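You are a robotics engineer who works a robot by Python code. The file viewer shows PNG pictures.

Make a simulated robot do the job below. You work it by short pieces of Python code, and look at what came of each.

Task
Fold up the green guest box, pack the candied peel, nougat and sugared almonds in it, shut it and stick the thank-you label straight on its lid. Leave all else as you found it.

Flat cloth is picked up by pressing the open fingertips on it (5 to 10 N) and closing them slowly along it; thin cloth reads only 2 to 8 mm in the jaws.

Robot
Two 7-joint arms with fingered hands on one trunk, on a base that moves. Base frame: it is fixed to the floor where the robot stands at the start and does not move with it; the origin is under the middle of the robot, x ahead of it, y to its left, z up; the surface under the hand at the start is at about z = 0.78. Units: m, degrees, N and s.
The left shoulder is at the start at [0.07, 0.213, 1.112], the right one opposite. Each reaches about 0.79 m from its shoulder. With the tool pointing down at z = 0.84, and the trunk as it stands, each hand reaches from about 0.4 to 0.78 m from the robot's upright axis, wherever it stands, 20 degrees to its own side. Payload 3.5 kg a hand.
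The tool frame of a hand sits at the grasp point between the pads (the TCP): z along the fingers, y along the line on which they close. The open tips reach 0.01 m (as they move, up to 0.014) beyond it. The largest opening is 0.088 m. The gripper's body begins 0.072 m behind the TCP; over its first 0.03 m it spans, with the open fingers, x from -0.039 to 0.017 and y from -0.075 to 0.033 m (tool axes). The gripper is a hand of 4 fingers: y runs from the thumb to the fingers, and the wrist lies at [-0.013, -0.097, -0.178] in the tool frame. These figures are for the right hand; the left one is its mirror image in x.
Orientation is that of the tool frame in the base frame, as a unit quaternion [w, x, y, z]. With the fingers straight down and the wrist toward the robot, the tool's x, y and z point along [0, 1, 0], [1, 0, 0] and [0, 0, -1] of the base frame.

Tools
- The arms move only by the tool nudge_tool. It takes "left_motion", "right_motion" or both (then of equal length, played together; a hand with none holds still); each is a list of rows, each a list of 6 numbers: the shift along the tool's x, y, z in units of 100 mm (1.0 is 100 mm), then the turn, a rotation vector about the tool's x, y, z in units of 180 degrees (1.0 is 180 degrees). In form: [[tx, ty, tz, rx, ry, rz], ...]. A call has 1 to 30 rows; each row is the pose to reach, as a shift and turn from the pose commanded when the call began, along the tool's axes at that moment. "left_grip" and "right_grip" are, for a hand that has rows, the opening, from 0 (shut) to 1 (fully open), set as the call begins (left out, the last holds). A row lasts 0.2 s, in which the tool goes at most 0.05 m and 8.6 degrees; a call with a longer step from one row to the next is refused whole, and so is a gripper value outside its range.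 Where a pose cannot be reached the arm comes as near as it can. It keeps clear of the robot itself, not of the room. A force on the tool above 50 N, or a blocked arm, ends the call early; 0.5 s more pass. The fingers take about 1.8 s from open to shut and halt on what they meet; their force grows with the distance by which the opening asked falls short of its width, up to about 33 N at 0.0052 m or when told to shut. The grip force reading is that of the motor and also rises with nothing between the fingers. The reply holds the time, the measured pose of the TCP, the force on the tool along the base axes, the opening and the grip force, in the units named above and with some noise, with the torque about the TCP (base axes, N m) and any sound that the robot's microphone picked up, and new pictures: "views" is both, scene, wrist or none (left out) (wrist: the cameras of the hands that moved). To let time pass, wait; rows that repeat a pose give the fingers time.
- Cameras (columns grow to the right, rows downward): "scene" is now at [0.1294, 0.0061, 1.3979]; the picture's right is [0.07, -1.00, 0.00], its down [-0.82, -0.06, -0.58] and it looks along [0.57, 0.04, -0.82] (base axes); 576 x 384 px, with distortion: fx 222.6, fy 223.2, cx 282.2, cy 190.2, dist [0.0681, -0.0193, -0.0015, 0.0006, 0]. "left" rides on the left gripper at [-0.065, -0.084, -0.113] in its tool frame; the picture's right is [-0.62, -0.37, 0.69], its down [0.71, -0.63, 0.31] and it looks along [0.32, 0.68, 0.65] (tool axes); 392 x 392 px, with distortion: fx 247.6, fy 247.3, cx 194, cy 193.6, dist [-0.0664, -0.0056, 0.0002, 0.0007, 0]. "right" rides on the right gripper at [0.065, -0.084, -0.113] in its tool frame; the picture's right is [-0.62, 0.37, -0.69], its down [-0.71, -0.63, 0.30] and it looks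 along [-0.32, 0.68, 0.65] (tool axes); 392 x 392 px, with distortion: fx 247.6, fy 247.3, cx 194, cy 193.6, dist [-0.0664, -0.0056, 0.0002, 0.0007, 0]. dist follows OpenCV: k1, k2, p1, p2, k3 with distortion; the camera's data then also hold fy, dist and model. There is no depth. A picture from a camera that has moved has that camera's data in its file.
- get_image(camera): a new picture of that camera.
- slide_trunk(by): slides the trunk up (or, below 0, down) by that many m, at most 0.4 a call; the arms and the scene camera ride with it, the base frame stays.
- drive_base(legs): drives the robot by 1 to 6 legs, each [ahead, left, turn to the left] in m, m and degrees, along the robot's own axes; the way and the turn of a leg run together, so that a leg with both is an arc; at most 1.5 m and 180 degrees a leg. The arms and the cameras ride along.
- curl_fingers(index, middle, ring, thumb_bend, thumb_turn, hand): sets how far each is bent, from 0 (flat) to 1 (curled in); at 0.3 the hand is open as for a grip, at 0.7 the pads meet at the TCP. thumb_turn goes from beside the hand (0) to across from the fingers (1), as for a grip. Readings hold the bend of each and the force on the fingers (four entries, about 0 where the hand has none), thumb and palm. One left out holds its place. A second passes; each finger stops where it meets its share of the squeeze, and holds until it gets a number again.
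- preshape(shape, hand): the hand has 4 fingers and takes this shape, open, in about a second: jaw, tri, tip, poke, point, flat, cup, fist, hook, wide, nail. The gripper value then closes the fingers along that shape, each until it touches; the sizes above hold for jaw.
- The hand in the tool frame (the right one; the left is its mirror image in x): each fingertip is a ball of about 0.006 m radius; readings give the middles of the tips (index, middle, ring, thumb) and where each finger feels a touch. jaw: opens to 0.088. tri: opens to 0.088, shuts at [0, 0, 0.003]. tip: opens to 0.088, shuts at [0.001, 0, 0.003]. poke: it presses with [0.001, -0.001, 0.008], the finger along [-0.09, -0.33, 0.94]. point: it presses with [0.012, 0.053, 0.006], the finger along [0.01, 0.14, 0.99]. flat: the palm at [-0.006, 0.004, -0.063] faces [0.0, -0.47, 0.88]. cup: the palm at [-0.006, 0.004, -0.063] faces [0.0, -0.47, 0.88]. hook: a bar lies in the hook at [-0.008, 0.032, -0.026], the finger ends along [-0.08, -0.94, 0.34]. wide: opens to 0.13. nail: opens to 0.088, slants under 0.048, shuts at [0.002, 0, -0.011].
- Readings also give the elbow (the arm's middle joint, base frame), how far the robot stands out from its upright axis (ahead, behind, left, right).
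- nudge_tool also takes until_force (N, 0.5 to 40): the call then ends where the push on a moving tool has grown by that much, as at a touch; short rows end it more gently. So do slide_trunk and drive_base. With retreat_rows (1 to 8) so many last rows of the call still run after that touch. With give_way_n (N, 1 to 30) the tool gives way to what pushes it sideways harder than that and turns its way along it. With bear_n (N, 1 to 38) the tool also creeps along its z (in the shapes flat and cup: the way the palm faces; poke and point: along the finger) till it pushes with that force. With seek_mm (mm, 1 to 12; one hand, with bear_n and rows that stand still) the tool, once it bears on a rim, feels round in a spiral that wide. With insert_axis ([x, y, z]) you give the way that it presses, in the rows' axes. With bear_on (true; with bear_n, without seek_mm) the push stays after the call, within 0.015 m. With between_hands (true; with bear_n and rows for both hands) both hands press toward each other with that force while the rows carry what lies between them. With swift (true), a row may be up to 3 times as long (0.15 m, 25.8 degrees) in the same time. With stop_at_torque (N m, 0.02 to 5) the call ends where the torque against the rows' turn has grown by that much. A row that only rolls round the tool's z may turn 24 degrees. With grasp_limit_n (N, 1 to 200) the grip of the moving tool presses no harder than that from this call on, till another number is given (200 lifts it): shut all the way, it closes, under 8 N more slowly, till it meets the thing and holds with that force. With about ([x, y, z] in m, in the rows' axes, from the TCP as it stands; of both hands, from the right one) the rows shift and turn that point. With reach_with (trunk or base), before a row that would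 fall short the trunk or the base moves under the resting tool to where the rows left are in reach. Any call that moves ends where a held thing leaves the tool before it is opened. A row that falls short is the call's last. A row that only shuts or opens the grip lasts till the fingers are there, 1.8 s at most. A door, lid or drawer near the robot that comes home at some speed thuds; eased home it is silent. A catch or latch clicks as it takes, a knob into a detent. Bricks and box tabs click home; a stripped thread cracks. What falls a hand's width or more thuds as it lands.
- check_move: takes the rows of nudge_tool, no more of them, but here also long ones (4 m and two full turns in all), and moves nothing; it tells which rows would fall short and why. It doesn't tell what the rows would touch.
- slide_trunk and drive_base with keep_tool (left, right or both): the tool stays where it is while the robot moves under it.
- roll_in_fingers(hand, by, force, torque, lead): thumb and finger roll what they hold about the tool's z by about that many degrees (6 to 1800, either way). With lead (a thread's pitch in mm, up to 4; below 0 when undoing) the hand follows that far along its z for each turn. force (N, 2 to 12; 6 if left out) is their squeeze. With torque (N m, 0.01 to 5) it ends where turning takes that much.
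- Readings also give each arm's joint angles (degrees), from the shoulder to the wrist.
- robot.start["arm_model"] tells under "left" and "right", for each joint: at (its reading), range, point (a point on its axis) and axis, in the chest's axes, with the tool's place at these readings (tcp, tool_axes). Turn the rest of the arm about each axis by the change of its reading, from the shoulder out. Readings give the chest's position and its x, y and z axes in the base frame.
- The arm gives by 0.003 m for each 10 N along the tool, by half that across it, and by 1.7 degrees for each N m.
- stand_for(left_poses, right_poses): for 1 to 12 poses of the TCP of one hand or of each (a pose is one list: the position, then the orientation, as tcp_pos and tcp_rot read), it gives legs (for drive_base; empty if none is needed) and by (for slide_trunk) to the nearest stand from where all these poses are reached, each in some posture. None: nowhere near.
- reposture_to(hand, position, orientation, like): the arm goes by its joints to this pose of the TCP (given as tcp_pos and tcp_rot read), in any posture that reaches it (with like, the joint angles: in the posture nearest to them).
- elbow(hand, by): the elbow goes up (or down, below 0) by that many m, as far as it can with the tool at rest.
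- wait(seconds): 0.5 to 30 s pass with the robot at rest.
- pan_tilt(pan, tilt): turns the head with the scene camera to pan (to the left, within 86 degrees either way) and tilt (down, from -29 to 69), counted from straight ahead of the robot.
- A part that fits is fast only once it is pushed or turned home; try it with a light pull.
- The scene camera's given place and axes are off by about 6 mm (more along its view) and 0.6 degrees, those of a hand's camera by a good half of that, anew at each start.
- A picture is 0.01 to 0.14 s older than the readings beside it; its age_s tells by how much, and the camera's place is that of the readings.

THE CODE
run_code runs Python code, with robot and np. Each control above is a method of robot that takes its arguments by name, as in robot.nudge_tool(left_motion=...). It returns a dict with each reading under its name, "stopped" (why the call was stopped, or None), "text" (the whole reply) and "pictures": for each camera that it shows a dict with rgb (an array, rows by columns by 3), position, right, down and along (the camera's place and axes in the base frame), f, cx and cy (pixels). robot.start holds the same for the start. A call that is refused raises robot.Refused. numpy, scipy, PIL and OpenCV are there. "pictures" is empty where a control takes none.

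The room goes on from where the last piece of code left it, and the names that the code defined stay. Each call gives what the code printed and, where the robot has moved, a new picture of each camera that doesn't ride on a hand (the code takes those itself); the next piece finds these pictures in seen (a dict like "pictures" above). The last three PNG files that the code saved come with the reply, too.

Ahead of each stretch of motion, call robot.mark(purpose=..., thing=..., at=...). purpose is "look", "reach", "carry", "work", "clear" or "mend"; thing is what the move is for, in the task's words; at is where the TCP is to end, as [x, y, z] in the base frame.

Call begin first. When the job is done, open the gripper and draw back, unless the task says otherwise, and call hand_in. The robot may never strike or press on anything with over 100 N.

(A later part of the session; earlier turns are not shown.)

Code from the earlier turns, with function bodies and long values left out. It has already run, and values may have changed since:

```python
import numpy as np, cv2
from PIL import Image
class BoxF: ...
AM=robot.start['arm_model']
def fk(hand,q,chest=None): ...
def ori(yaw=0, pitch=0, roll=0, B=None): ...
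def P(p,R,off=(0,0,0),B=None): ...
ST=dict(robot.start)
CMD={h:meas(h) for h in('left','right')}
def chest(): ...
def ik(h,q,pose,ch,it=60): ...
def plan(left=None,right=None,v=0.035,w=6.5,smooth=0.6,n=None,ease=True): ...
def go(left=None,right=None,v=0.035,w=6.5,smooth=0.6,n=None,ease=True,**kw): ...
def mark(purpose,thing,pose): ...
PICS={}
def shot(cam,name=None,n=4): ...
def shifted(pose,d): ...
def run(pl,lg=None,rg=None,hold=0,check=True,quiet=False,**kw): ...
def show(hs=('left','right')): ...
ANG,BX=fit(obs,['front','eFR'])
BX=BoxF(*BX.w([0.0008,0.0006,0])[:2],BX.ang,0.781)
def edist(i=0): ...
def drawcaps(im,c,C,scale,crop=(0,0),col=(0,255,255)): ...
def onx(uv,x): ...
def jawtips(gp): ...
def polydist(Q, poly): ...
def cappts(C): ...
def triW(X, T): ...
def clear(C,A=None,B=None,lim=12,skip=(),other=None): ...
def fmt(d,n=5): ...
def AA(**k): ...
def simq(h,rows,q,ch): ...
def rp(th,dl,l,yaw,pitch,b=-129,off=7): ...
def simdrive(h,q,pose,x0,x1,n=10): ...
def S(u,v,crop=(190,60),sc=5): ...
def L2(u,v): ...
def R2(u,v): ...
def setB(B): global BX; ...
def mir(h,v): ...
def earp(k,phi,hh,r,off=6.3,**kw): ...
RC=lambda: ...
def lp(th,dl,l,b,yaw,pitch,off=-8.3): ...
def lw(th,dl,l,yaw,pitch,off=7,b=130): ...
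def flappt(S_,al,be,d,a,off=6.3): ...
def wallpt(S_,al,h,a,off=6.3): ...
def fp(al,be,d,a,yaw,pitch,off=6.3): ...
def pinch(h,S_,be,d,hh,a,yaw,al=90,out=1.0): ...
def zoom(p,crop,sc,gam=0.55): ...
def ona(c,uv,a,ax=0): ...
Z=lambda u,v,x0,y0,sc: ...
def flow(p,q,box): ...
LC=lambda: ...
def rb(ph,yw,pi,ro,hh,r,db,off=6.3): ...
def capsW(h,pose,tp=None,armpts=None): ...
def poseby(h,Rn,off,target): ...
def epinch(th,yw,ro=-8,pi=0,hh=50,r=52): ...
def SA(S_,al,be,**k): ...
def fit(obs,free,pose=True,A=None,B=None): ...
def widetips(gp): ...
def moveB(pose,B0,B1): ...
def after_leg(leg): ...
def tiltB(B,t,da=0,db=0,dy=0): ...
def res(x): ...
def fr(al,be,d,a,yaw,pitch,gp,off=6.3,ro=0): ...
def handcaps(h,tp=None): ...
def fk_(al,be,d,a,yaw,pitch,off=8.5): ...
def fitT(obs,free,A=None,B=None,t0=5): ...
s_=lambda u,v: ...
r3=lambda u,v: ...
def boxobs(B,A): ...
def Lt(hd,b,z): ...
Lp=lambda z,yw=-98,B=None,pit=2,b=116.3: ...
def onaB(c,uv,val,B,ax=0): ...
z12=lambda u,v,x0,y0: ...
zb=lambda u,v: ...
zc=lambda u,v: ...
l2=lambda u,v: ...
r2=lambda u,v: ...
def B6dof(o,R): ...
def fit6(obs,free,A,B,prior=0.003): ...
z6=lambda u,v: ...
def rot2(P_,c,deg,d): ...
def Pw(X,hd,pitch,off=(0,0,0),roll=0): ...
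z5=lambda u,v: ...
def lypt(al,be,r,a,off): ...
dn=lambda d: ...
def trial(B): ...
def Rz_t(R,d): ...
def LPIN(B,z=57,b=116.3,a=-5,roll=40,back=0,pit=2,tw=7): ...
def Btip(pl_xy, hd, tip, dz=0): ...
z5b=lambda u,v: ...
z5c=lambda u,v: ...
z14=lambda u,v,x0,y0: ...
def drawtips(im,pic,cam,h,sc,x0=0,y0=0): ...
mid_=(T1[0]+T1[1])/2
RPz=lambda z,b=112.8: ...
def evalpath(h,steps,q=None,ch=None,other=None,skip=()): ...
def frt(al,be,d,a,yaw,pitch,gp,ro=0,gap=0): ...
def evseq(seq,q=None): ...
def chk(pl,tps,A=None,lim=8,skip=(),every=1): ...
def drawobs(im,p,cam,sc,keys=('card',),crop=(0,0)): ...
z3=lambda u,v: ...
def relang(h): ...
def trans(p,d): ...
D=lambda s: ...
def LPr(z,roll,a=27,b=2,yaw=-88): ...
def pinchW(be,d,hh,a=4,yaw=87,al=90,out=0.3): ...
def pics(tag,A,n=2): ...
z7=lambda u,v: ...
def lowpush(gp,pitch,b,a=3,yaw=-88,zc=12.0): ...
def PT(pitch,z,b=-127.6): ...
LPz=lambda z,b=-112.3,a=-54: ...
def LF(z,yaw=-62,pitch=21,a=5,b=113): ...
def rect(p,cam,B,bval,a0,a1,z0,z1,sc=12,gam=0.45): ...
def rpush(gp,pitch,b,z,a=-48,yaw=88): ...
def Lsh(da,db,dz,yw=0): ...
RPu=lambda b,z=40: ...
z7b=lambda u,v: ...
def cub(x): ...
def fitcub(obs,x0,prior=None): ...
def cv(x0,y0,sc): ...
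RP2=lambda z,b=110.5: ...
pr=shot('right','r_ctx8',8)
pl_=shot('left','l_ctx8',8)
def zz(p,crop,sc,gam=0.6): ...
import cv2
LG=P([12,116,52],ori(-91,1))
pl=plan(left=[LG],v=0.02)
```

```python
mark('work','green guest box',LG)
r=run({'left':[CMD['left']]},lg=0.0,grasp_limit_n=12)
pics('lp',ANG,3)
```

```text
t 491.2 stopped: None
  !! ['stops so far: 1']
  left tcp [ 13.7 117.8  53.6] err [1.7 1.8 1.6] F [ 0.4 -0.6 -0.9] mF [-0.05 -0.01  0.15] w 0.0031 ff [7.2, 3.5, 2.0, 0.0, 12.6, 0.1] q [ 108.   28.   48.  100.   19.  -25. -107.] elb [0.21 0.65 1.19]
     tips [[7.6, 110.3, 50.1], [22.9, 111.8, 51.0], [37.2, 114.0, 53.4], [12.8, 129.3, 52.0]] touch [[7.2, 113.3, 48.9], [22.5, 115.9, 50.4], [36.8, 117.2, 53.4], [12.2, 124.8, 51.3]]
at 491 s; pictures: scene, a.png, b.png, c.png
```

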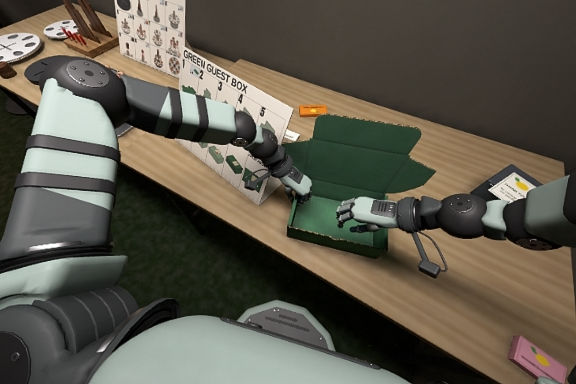

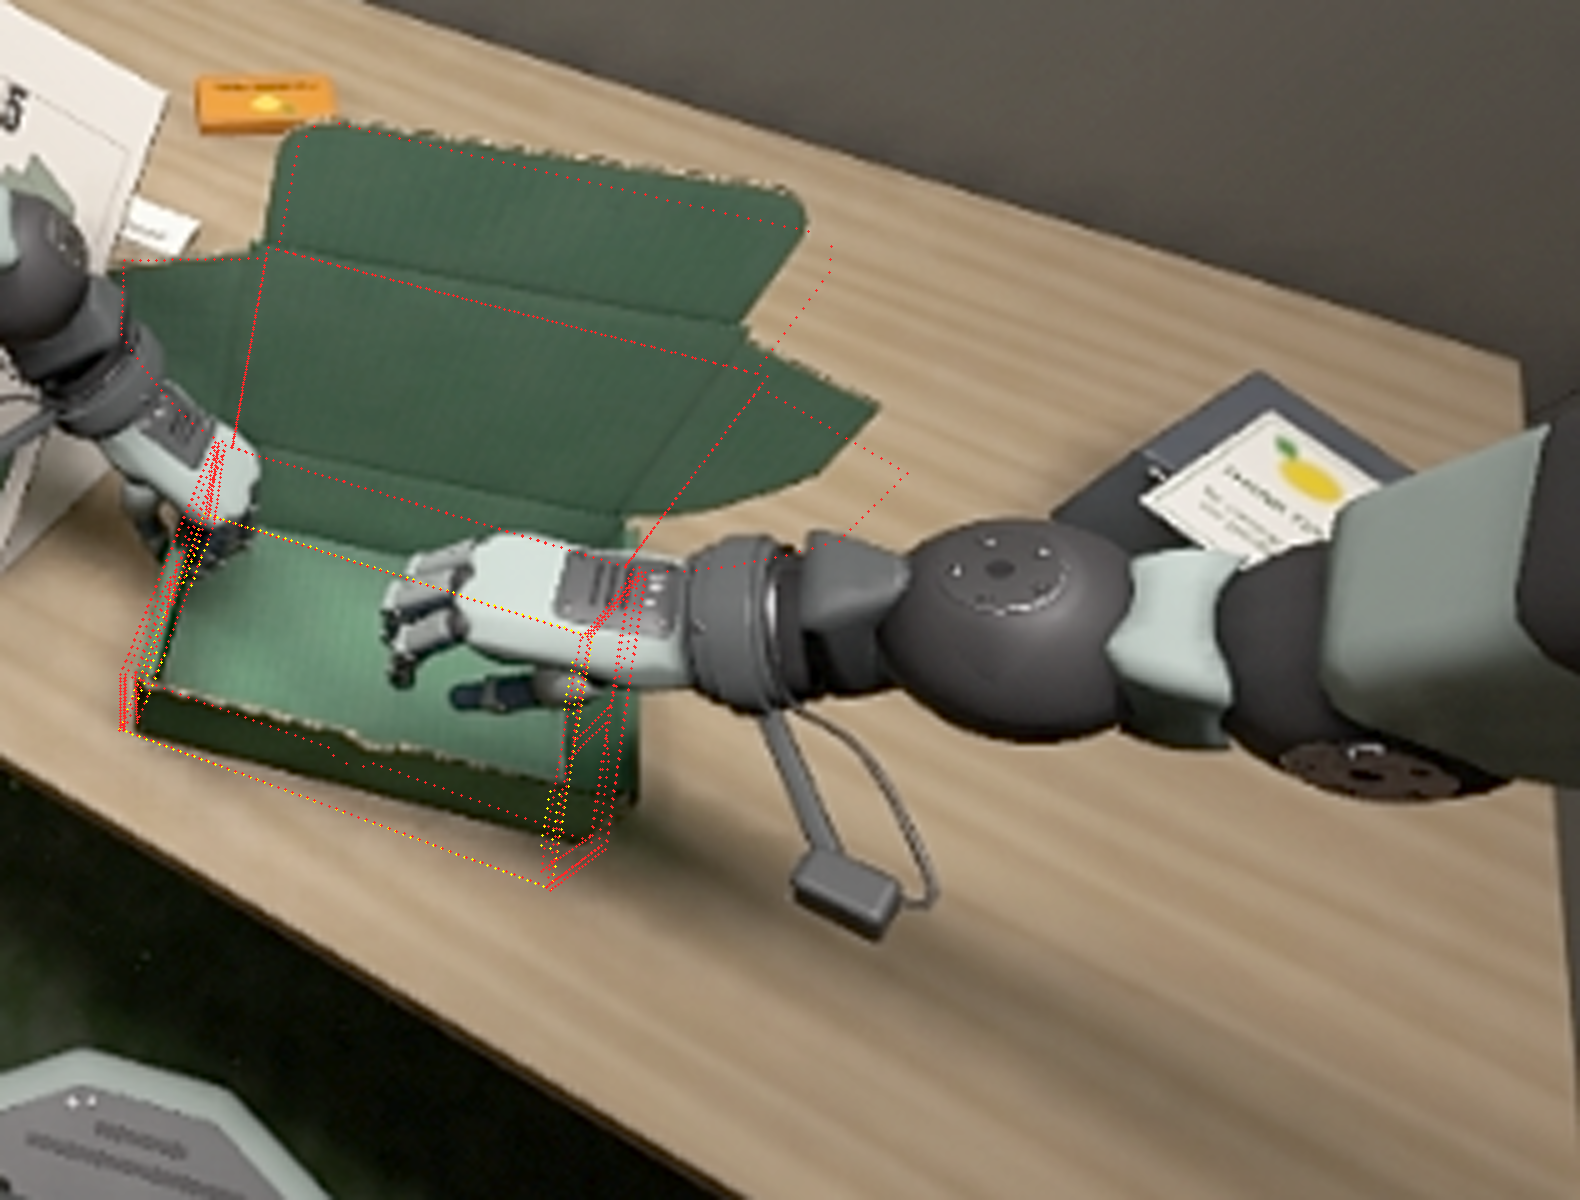

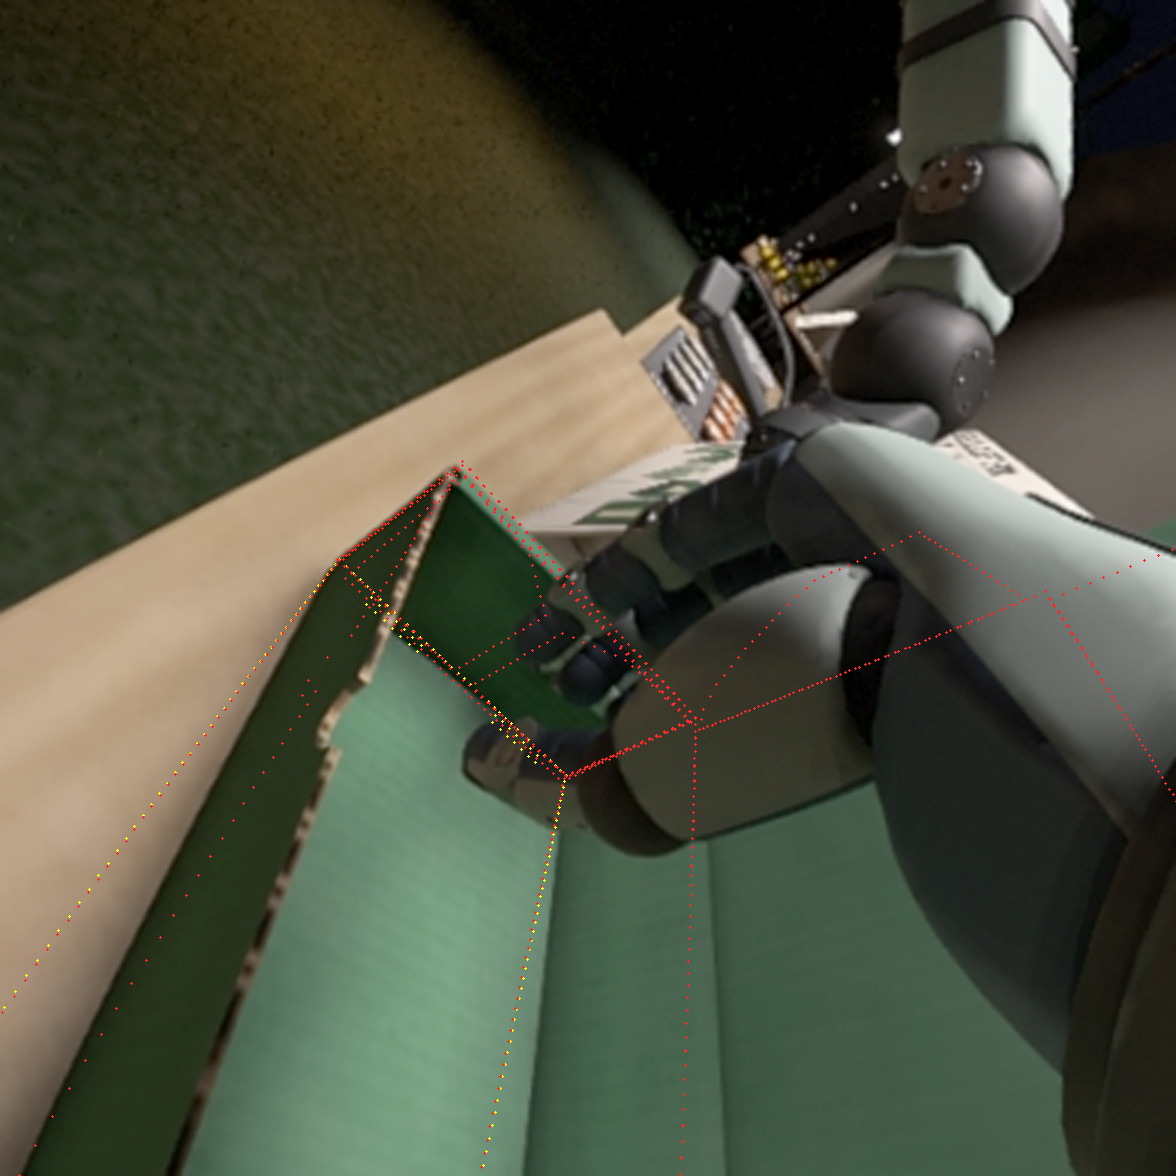

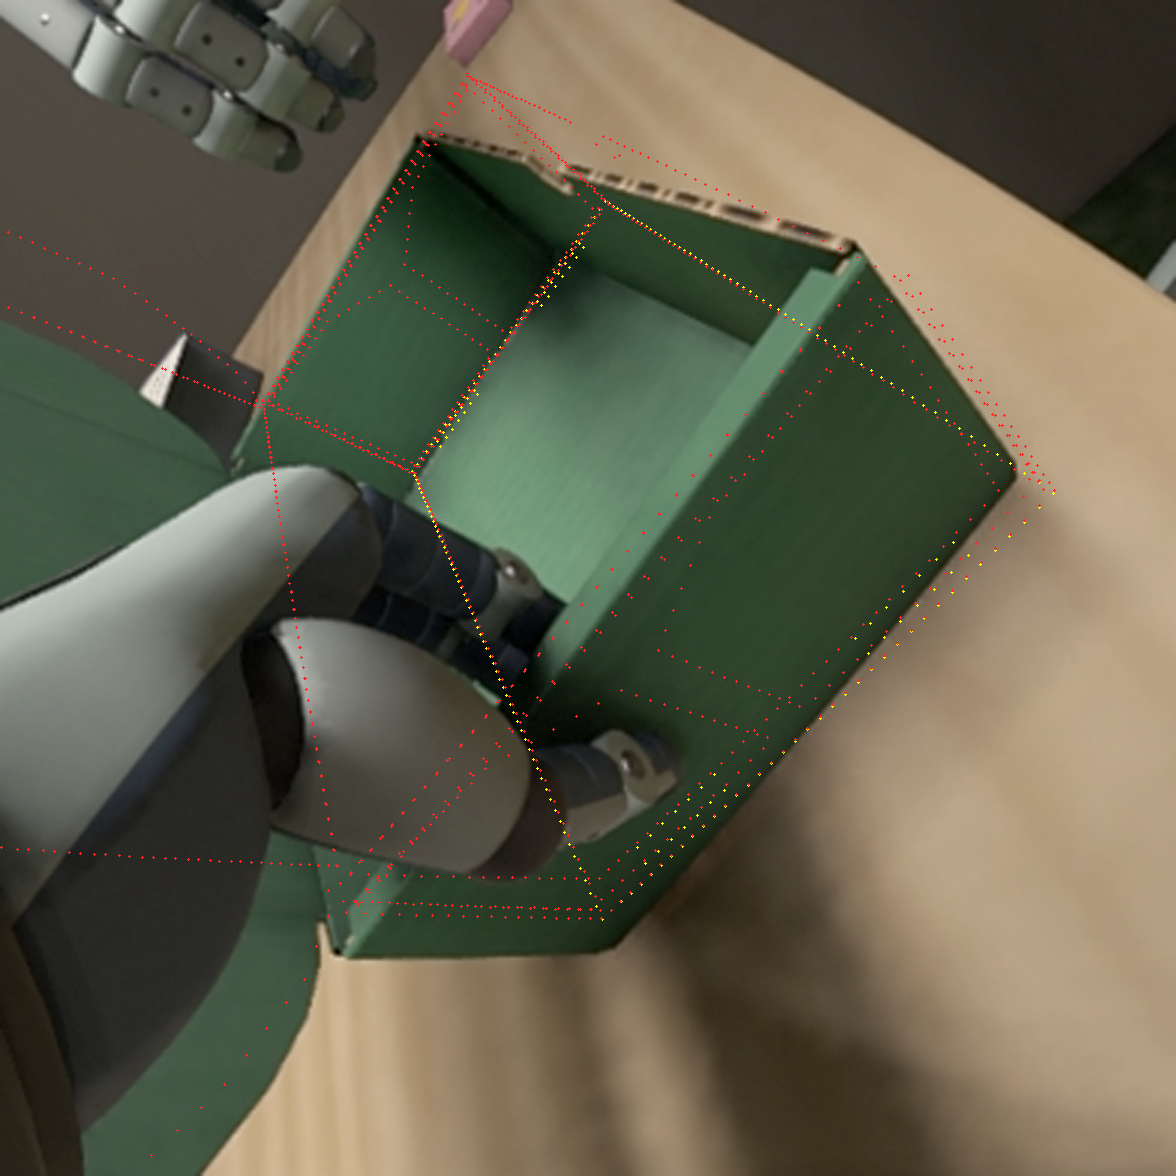

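```python
ps,pl_=PICS['s_lp'],PICS['l_lp']
obs=[(ps,'scene','base',(-77,-120,0),z5c(583,846)),(ps,'scene','base',(-77,120,0),z5c(138,735)),(ps,'scene','lid',(305,-109),z5c(747,325)),(ps,'scene','wingR',(274,-179),z5c(882,408)),
 (pl_,'left','base',(-77,120,0),r3(1016,470)),(pl_,'left','base',(77,120,0),r3(614,948)),(pl_,'left','front',(-155,-117.5),r3(420,137)),(pl_,'left','front',(-155,117.5),r3(855,245))]
A2,B2=fit(obs,['lid'])
setB(B2); ANG.update(A2); print(BX.o,BX.ang)
def moveB(pose,B0,B1): return (B1.o+B1.R@B0.R.T@(pose[0]-B0.o),B1.R@B0.R.T@pose[1])
BT=BoxF(0.45,0.125,0,0.78)
LG2=moveB(CMD['left'],BX,BT); LG2=(LG2[0]+[0,0,0.0005],LG2[1])
Bm=BoxF(0.432,0.24,10,0.78); LGm=moveB(CMD['left'],BX,Bm); LGm=(LGm[0]+[0,0,0.001],LGm[1])
print(boxobs(BX,ANG),boxobs(Bm,ANG),boxobs(BT,ANG))
Rup=P([-45,40,125],ori(82,16,B=BT),mid_,B=BT)
print(CMD['right'][0],Rup[0],LG2[0])
B0=BX
pl=plan(left=[LGm,LG2],right=[Rup],v=0.025)
N=len(pl['left']); qs={h:np.array(ST[h+'_joint angles']) for h in('left','right')}; ch=chest()
for i in range(N):
    p,R=pl['left'][i]; Rb=R@CMD['left'][1].T@B0.R; ob=p-R@CMD['left'][1].T@(CMD['left'][0]-B0.o)
    Bi=BoxF(ob[0],ob[1],np.degrees(np.arctan2(Rb[1,0],Rb[0,0])),0.78); C={}; s=''
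    for h,tp in(('left',jawtips(0.05)),('right',widetips(0.12))):
        qs[h],e=ik(h,qs[h],pl[h][i],ch); pts=fk(h,qs[h],ch)[2]; C[h]=capsW(h,pl[h][i],tp,pts); lo,hi=np.array(AM[h]['range']).T
        s+=' e%.3f mg%d'%(e,np.minimum(qs[h]-lo,hi-qs[h]).min())
    print(i,s,'y%.3f'%pts[3:6,1].min(),fmt(clear(C['right'],ANG,Bi,12,(),C['left']),4),'|',fmt(clear(C['left'],ANG,Bi,8,('sideL','s1L','s2L','eFL','eBL')),3),boxobs(Bi,ANG))
```

```text
fit {'lid': -3.5} dpose [13.3 -0.5  6.9] res [1.5 0.5 0.3 0.3 1.5 2.8 0.1 1.9]
[0.42123873 0.29557044 0.78      ] 16.173173927042363
{('wingL', 'card'): 4.3} {} {}
[0.36170284 0.2644953  0.9142719 ] [0.40102524 0.15216647 0.90463022] [0.46279842 0.24081701 0.8325    ]
0  e0.000 mg45 e0.000 mg13 y0.059  | card/wrist:11 card/ring_:13 card/fore1:14 {('wingL', 'card'): 14.3}
1  e0.000 mg44 e0.000 mg12 y0.044  | card/fore1:4 card/wrist:4 card/ring_:21 {('wingL', 'card'): 36.1}
2  e0.000 mg40 e0.000 mg12 y0.030  | card/fore1:3 card/wrist:5 {}
3  e0.000 mg36 e0.000 mg11 y0.016  | card/fore1:12 card/wrist:15 {}
4  e0.000 mg32 e0.000 mg11 y0.003  |  {}
5  e0.000 mg28 e0.000 mg12 y-0.010  |  {}
6  e0.000 mg24 e0.000 mg12 y-0.023  |  {}
7  e0.000 mg19 e0.000 mg12 y-0.036  |  {}
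8  e0.000 mg17 e0.000 mg13 y-0.043  |  {}
at 491 s; pictures: none, as the robot has not moved
```

```python
def chkslide(pl,hl='left',tl=None,tr=None,skipL=('sideL','s1L','s2L','eFL','eBL'),skipR=()):
    N=len(pl[hl]); qs={h:np.array(ST[h+'_joint angles']) for h in('left','right')}; ch=chest(); B0=BX
    for i in range(N):
        p,R=pl[hl][i]; Rb=R@CMD[hl][1].T@B0.R; ob=p-R@CMD[hl][1].T@(CMD[hl][0]-B0.o)
        Bi=BoxF(ob[0],ob[1],np.degrees(np.arctan2(Rb[1,0],Rb[0,0])),0.78); C={}; s=''
        for h,tp in(('left',tl),('right',tr)):
            pose=pl[h][i] if h in pl else CMD[h]
            qs[h],e=ik(h,qs[h],pose,ch); pts=fk(h,qs[h],ch)[2]; C[h]=capsW(h,pose,tp,pts); lo,hi=np.array(AM[h]['range']).T
            s+=' e%.3f mg%d'%(e,np.minimum(qs[h]-lo,hi-qs[h]).min())
        print(i,s,'y%.3f'%pts[3:6,1].min(),fmt(clear(C['right'],ANG,Bi,12,skipR,C['left']),4),'|',fmt(clear(C['left'],ANG,Bi,8,skipL),3),boxobs(Bi,ANG))
up1=lambda p:(p[0]+[0,0,0.001],p[1])
W1=up1(moveB(CMD['left'],BX,BoxF(0.408,0.245,13,0.78))); W2=up1(moveB(CMD['left'],BX,BoxF(0.42,0.18,6,0.78)))
pl=plan(left=[W1,W2,LG2],right=[Rup],v=0.025)
chkslide(pl,tl=jawtips(0.05),tr=widetips(0.12))
```

```text
0  e0.000 mg43 e0.000 mg13 y0.059  | card/wrist:18 card/ring_:20 card/fore1:21 {('wingL', 'card'): 17.4}
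1  e0.000 mg43 e0.000 mg12 y0.044  | card/fore1:23 {('wingL', 'card'): 41.1}
2  e0.000 mg43 e0.000 mg12 y0.030  |  {}
3  e0.000 mg39 e0.000 mg11 y0.016  |  {}
4  e0.000 mg34 e0.000 mg11 y0.003  |  {}
5  e0.000 mg30 e0.000 mg12 y-0.010  |  {}
6  e0.000 mg25 e0.000 mg12 y-0.023  |  {}
7  e0.000 mg20 e0.000 mg12 y-0.036  |  {}
8  e0.000 mg17 e0.000 mg13 y-0.043  |  {}
at 491 s; pictures: none, as the robot has not moved
```

```python
mark('carry','green guest box',LG2)
r=run(pl,hold=1)
setB(BT); show()
pics('sl',ANG,3)
```

```text
t 494.3 stopped: None
  !! ['stops so far: 1']
  left tcp [ 26.3 -63.8  52.6] err [1.7 0.3 0.1] F [ 0.1 -0.   0.7] mF None w 0.0017 ff [7.8, 4.1, 0.9, 0.0, 12.8, 0.1] q [ 100.   -5.   55.   67.   20.  -41. -107.] elb [0.29 0.49 1.16]
     tips [[19.4, -67.3, 49.2], [32.3, -73.5, 50.3], [45.1, -78.1, 52.5], [30.8, -54.1, 49.4]] touch [[20.5, -64.5, 48.4], [34.3, -68.9, 49.6], [47.4, -73.3, 52.5], [28.5, -57.4, 49.2]]
  right tcp [ -58.2 -131.9  125. ] err [1.2 0.2 0.4] F [ 0.5 -0.  -0.1] mF None w 0.015 ff [0.1, 0.0, 0.1, 0.0, 0.1, 0.0] q [141.  24. -30. 131. -55. -13. -94.] elb [ 0.33 -0.02  1.31]
     tips [[-57.1, -116.7, 124.7], [-44.3, -122.1, 125.6], [-32.2, -129.0, 128.9], [-63.9, -143.9, 118.8]] touch None
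t 494.3 stopped: None
  !! ['stops so far: 1']
  left tcp [ 14.3 116.6  52.6] err [1.5 0.8 0.1] F [0.1 0.  0.7] mF None w 0.0017 ff [7.8, 4.1, 0.9, 0.0, 12.8, 0.1] q [ 100.   -5.   55.   67.   20.  -41. -107.] elb [0.29 0.49 1.16]
     tips [[8.6, 111.3, 49.2], [22.7, 109.0, 50.3], [36.3, 108.1, 52.5], [15.9, 127.2, 49.4]] touch [[8.9, 114.4, 48.4], [23.4, 114.0, 49.6], [37.2, 113.4, 52.5], [14.6, 123.4, 49.2]]
  right tcp [-47.9  27.7 125. ] err [1.1 0.5 0.4] F [ 0.5  0.1 -0.1] mF None w 0.015 ff [0.1, 0.0, 0.1, 0.0, 0.1, 0.0] q [141.  24. -30. 131. -55. -13. -94.] elb [ 0.33 -0.02  1.31]
     tips [[-51.1, 42.5, 124.7], [-37.3, 41.0, 125.6], [-23.8, 37.7, 128.9], [-50.0, 14.6, 118.8]] touch None
at 494 s; pictures: scene, a.png, b.png, c.png
```

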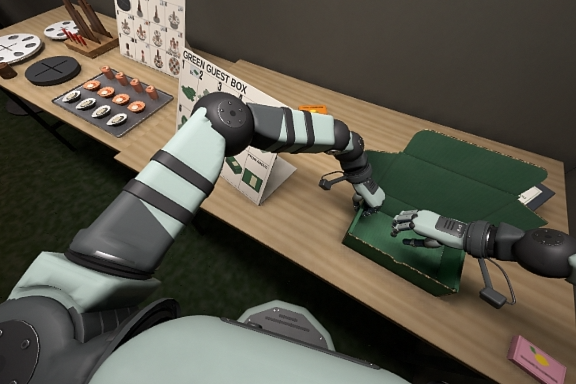

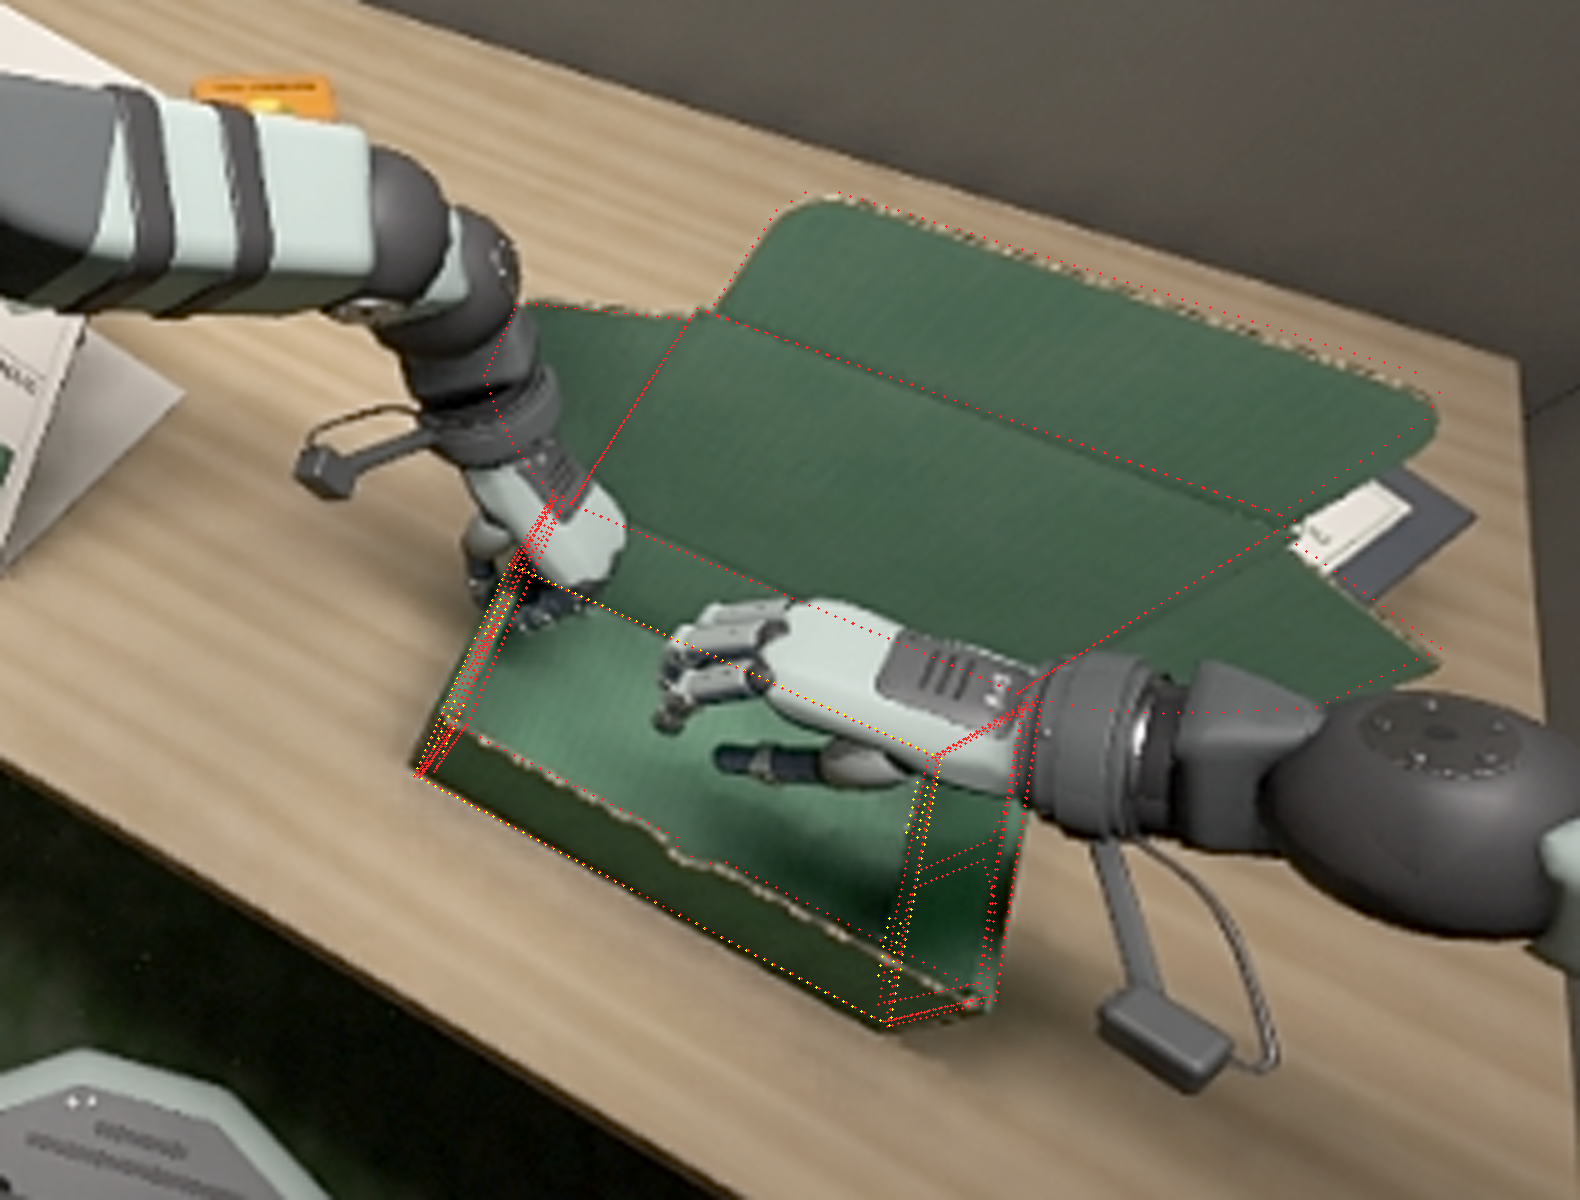

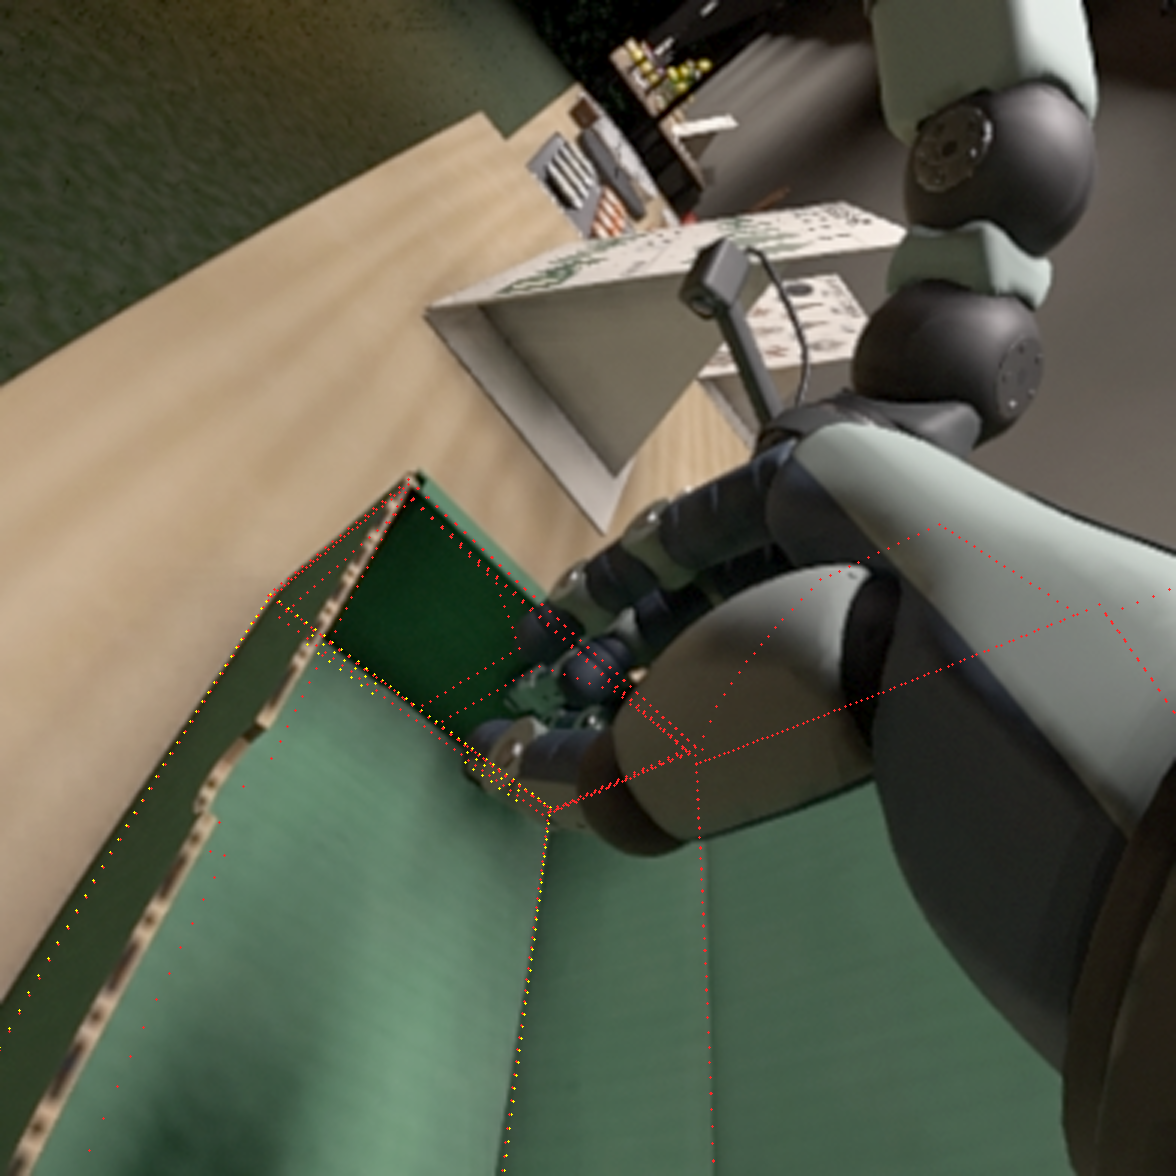

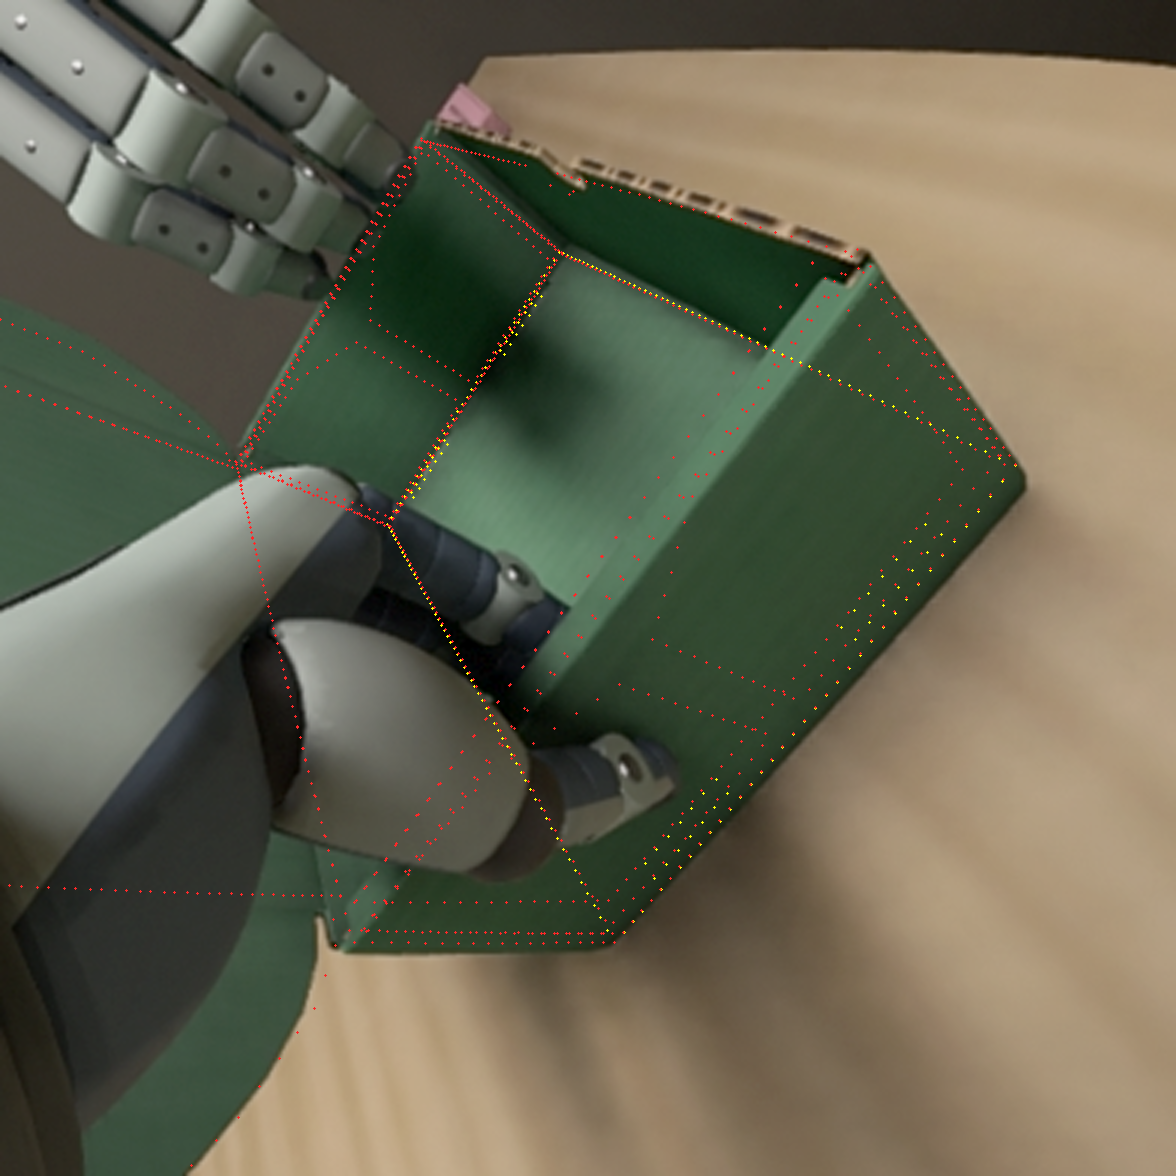

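```python
ps,pl_,pr=PICS['s_sl'],PICS['l_sl'],PICS['r_sl']
obs=[(ps,'scene','base',(-78.5,-121.5,0),z5c(888,1035)),(ps,'scene','base',(-78.5,121.5,0),z5c(409,765)),(ps,'scene','lid',(305,-109),z5c(1290,523)),(ps,'scene','wingR',(274,-179),z5c(1440,662)),(ps,'scene','wingL',(274,179),z5c(520,302)),
 (pl_,'left','base',(-78.5,121.5,0),r3(1027,485)),(pl_,'left','base',(78.5,121.5,0),r3(616,946)),(pl_,'left','front',(-155,-117.5),r3(436,121)),(pl_,'left','front',(-155,117.5),r3(865,252)),(pr,'right','front',(-155,117.5),r3(408,477))]
A2,B2=fit(obs,['lid','front'])
setB(B2); ANG.update(A2); print(BX.o,BX.ang); show()
RP2=lambda z,b=111.5:P([-42,b,z],ori(82,16),mid_)
pl=plan(right=[RP2(108,85),RP2(95)],v=0.025)
chk(pl,{'left':jawtips(0.05),'right':widetips(0.12)},ANG,lim=8)
print(BX.b(np.array([RP2(87)[0]+RP2(87)[1]@np.array(t)/1000 for t in widetips(0.12)]))*1000)
```

```text
fit {'lid': -3.7, 'front': 87.2} dpose [-0.8  0.9 -1.6] res [1.4 1.  1.6 1.  0.9 1.4 2.2 0.7 0.8 0.1]
[0.44921784 0.12587241 0.78      ] -1.6149449524305808
t 494.3 stopped: None
  !! ['stops so far: 1']
  left tcp [ 11.8 116.1  52.6] err [1.5 0.8 0.1] F [0.1 0.  0.7] mF None w 0.0017 ff [7.8, 4.1, 0.9, 0.0, 12.8, 0.1] q [ 100.   -5.   55.   67.   20.  -41. -107.] elb [0.29 0.49 1.16]
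     tips [[6.3, 110.6, 49.2], [20.4, 108.8, 50.3], [34.1, 108.3, 52.5], [13.1, 126.8, 49.4]] touch [[6.5, 113.7, 48.4], [21.0, 113.7, 49.6], [34.8, 113.5, 52.5], [12.0, 122.9, 49.2]]
  right tcp [-47.9  25.5 125. ] err [1.1 0.6 0.4] F [ 0.5  0.1 -0.1] mF None w 0.015 ff [0.1, 0.0, 0.1, 0.0, 0.1, 0.0] q [141.  24. -30. 131. -55. -13. -94.] elb [ 0.33 -0.02  1.31]
     tips [[-51.5, 40.2, 124.7], [-37.6, 39.0, 125.6], [-24.0, 36.2, 128.9], [-49.6, 12.3, 118.8]] touch None
0  r e0.000 mg13 y-0.034 | r: 
1  r e0.000 mg13 y-0.017 | r: other palm/ring2:14
2  r e0.000 mg13 y-0.000 | r: other palm/ring2:2
3  r e0.000 mg14 y0.017 | r: other palm/ring1:1
4  r e0.000 mg14 y0.026 | r: other palm/ring1:1 s1L/mid3:8
[[-48.9648324  113.31751264  87.550234  ]
 [-34.68733499 112.15744495  87.16642313]
 [-21.52899066 109.50095627  89.95408205]
 [-47.70586894  86.34902047  79.94264298]]
at 494 s; pictures: none, as the robot has not moved
```

```python
RP2=lambda z,b=113:P([-52,b,z],ori(84,16),mid_)
pl=plan(right=[RP2(108,85),RP2(95)],v=0.025)
chk(pl,{'left':jawtips(0.05),'right':widetips(0.12)},ANG,lim=8)
evalpath('right',[(RP2(z),widetips(0.12),ANG,z) for z in(87,84)],other=capsW('left',CMD['left'],jawtips(0.05),fk('left',ST['left_joint angles'],chest())[2]))
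print(BX.b(np.array([RP2(87)[0]+RP2(87)[1]@np.array(t)/1000 for t in widetips(0.12)]))*1000)
```

```text
0  r e0.000 mg12 y-0.034 | r: 
1  r e0.000 mg12 y-0.017 | r: other palm/ring2:18
2  r e0.000 mg12 y0.000 | r: other palm/ring2:11
3  r e0.000 mg13 y0.018 | r: other palm/ring1:11
4  r e0.000 mg13 y0.027 | r: s1L/mid3:8 other palm/ring1:11
87 e0.0000 mg 15 [130  18 -13 129 -52   3 -90] ymin 0.026 s1L/mid3:-0 s1L/idx3:0 s2L/mid3:1 s2L/idx3:2 s1L/ring3:2
84 e0.0000 mg 15 [129  18 -13 129 -52   3 -91] ymin 0.026 s1L/mid3:-3 s1L/idx3:-3 s2L/mid3:-2 s2L/idx3:-1 s1L/ring3:-0
[[-59.02401989 114.57333631  87.550234  ]
 [-44.71473417 113.91225278  87.16642313]
 [-31.47169543 111.71660195  89.95408205]
 [-56.82463655  87.66520981  79.94264298]]
at 494 s; pictures: none, as the robot has not moved
```

```python
mark('work','green guest box',RP2(84))
r=run(pl,quiet=True)
r=go(right=[RP2(82)],n=4,ease=False,until_force=6)
show(['left'])
```

```text
t 497.2 stopped: stopped in row 4 (right hand): the force on the tool changed by as much as was asked; the commanded pose now lies on the row's line, as far along as the tool got
  !! ['stops so far: 1', "stopped in row 4 (right hand): the force on the tool changed by as much as was asked; the commanded pose now lies on the row's line, as far along as the tool got"]
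  right tcp [-54.7  99.7  87.1] err [0. 0. 0.] F [-0.4  0.3  0.9] mF None w 0.015 ff [0.7, 0.1, 0.0, 0.0, 0.0, 0.0] q [130.  18. -14. 130. -52.   2. -91.] elb [0.36 0.03 1.28]
     tips [[-58.3, 114.5, 86.8], [-44.4, 113.3, 87.7], [-30.8, 110.4, 91.0], [-56.4, 86.6, 80.8]] touch [[-61.2, 117.8, 81.8], None, None, None]
t 497.2 stopped: stopped in row 4 (right hand): the force on the tool changed by as much as was asked; the commanded pose now lies on the row's line, as far along as the tool got
  !! ['stops so far: 1', "stopped in row 4 (right hand): the force on the tool changed by as much as was asked; the commanded pose now lies on the row's line, as far along as the tool got"]
  left tcp [ 12.2 118.2  53. ] err [1.8 2.9 0.5] F [ 0.3 -0.4  0.4] mF None w 0.0021 ff [7.8, 4.4, 0.9, 0.1, 13.2, 0.1] q [ 100.   -5.   55.   67.   20.  -41. -107.] elb [0.29 0.5  1.15]
     tips [[6.6, 112.7, 49.6], [20.2, 111.8, 50.5], [34.5, 110.5, 52.9], [13.4, 128.9, 49.8]] touch [[6.2, 115.9, 49.7], [20.4, 115.7, 49.9], [35.2, 115.7, 53.1], [13.7, 124.8, 49.9]]
at 497 s; pictures: scene
```

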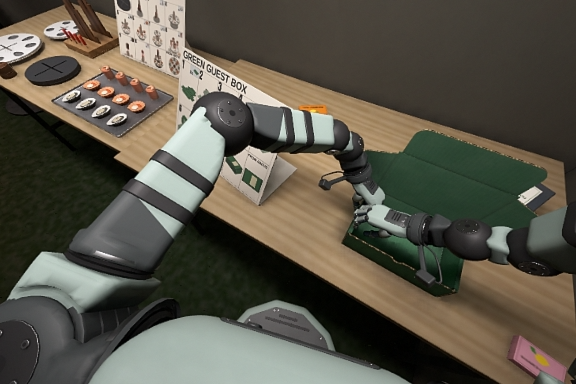

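```python
c0=CMD['right']
r=run({'right':[shifted(c0,[0,0,-z]) for z in(3,6,8,10)]},hold=2)
show(['left'])
pics('pr',ANG,3)
```

```text
t 498.7 stopped: None
  !! ['stops so far: 1']
  right tcp [-53.8 101.7  84.7] err [0.8 1.9 7.6] F [ 2.4 -1.7 19.2] mF [ 2.22 -2.54 19.94] w 0.0173 ff [20.0, 0.0, 0.1, 0.0, 0.1, 0.1] q [129.  19. -13. 129. -54.   2. -92.] elb [0.37 0.03 1.27]
     tips [[-58.0, 116.3, 85.6], [-43.6, 115.2, 85.6], [-30.0, 112.3, 88.9], [-55.5, 88.6, 78.2]] touch [[-61.7, 119.1, 79.9], None, None, None]
t 498.7 stopped: None
  !! ['stops so far: 1']
  left tcp [ 11.9 118.2  53. ] err [1.5 2.9 0.5] F [ 0.4  0.6 -0.2] mF [ 0.63  0.48 -0.12] w 0.002 ff [7.4, 4.2, 0.8, 0.1, 12.8, 0.1] q [ 100.   -5.   55.   67.   20.  -41. -107.] elb [0.29 0.5  1.15]
     tips [[6.3, 112.7, 49.6], [20.3, 113.2, 50.0], [34.2, 110.5, 53.0], [13.1, 128.9, 49.8]] touch [[6.7, 115.4, 49.6], [20.9, 115.6, 50.5], [35.0, 115.5, 53.1], [13.8, 125.1, 49.7]]
at 499 s; pictures: scene, a.png, b.png, c.png
```

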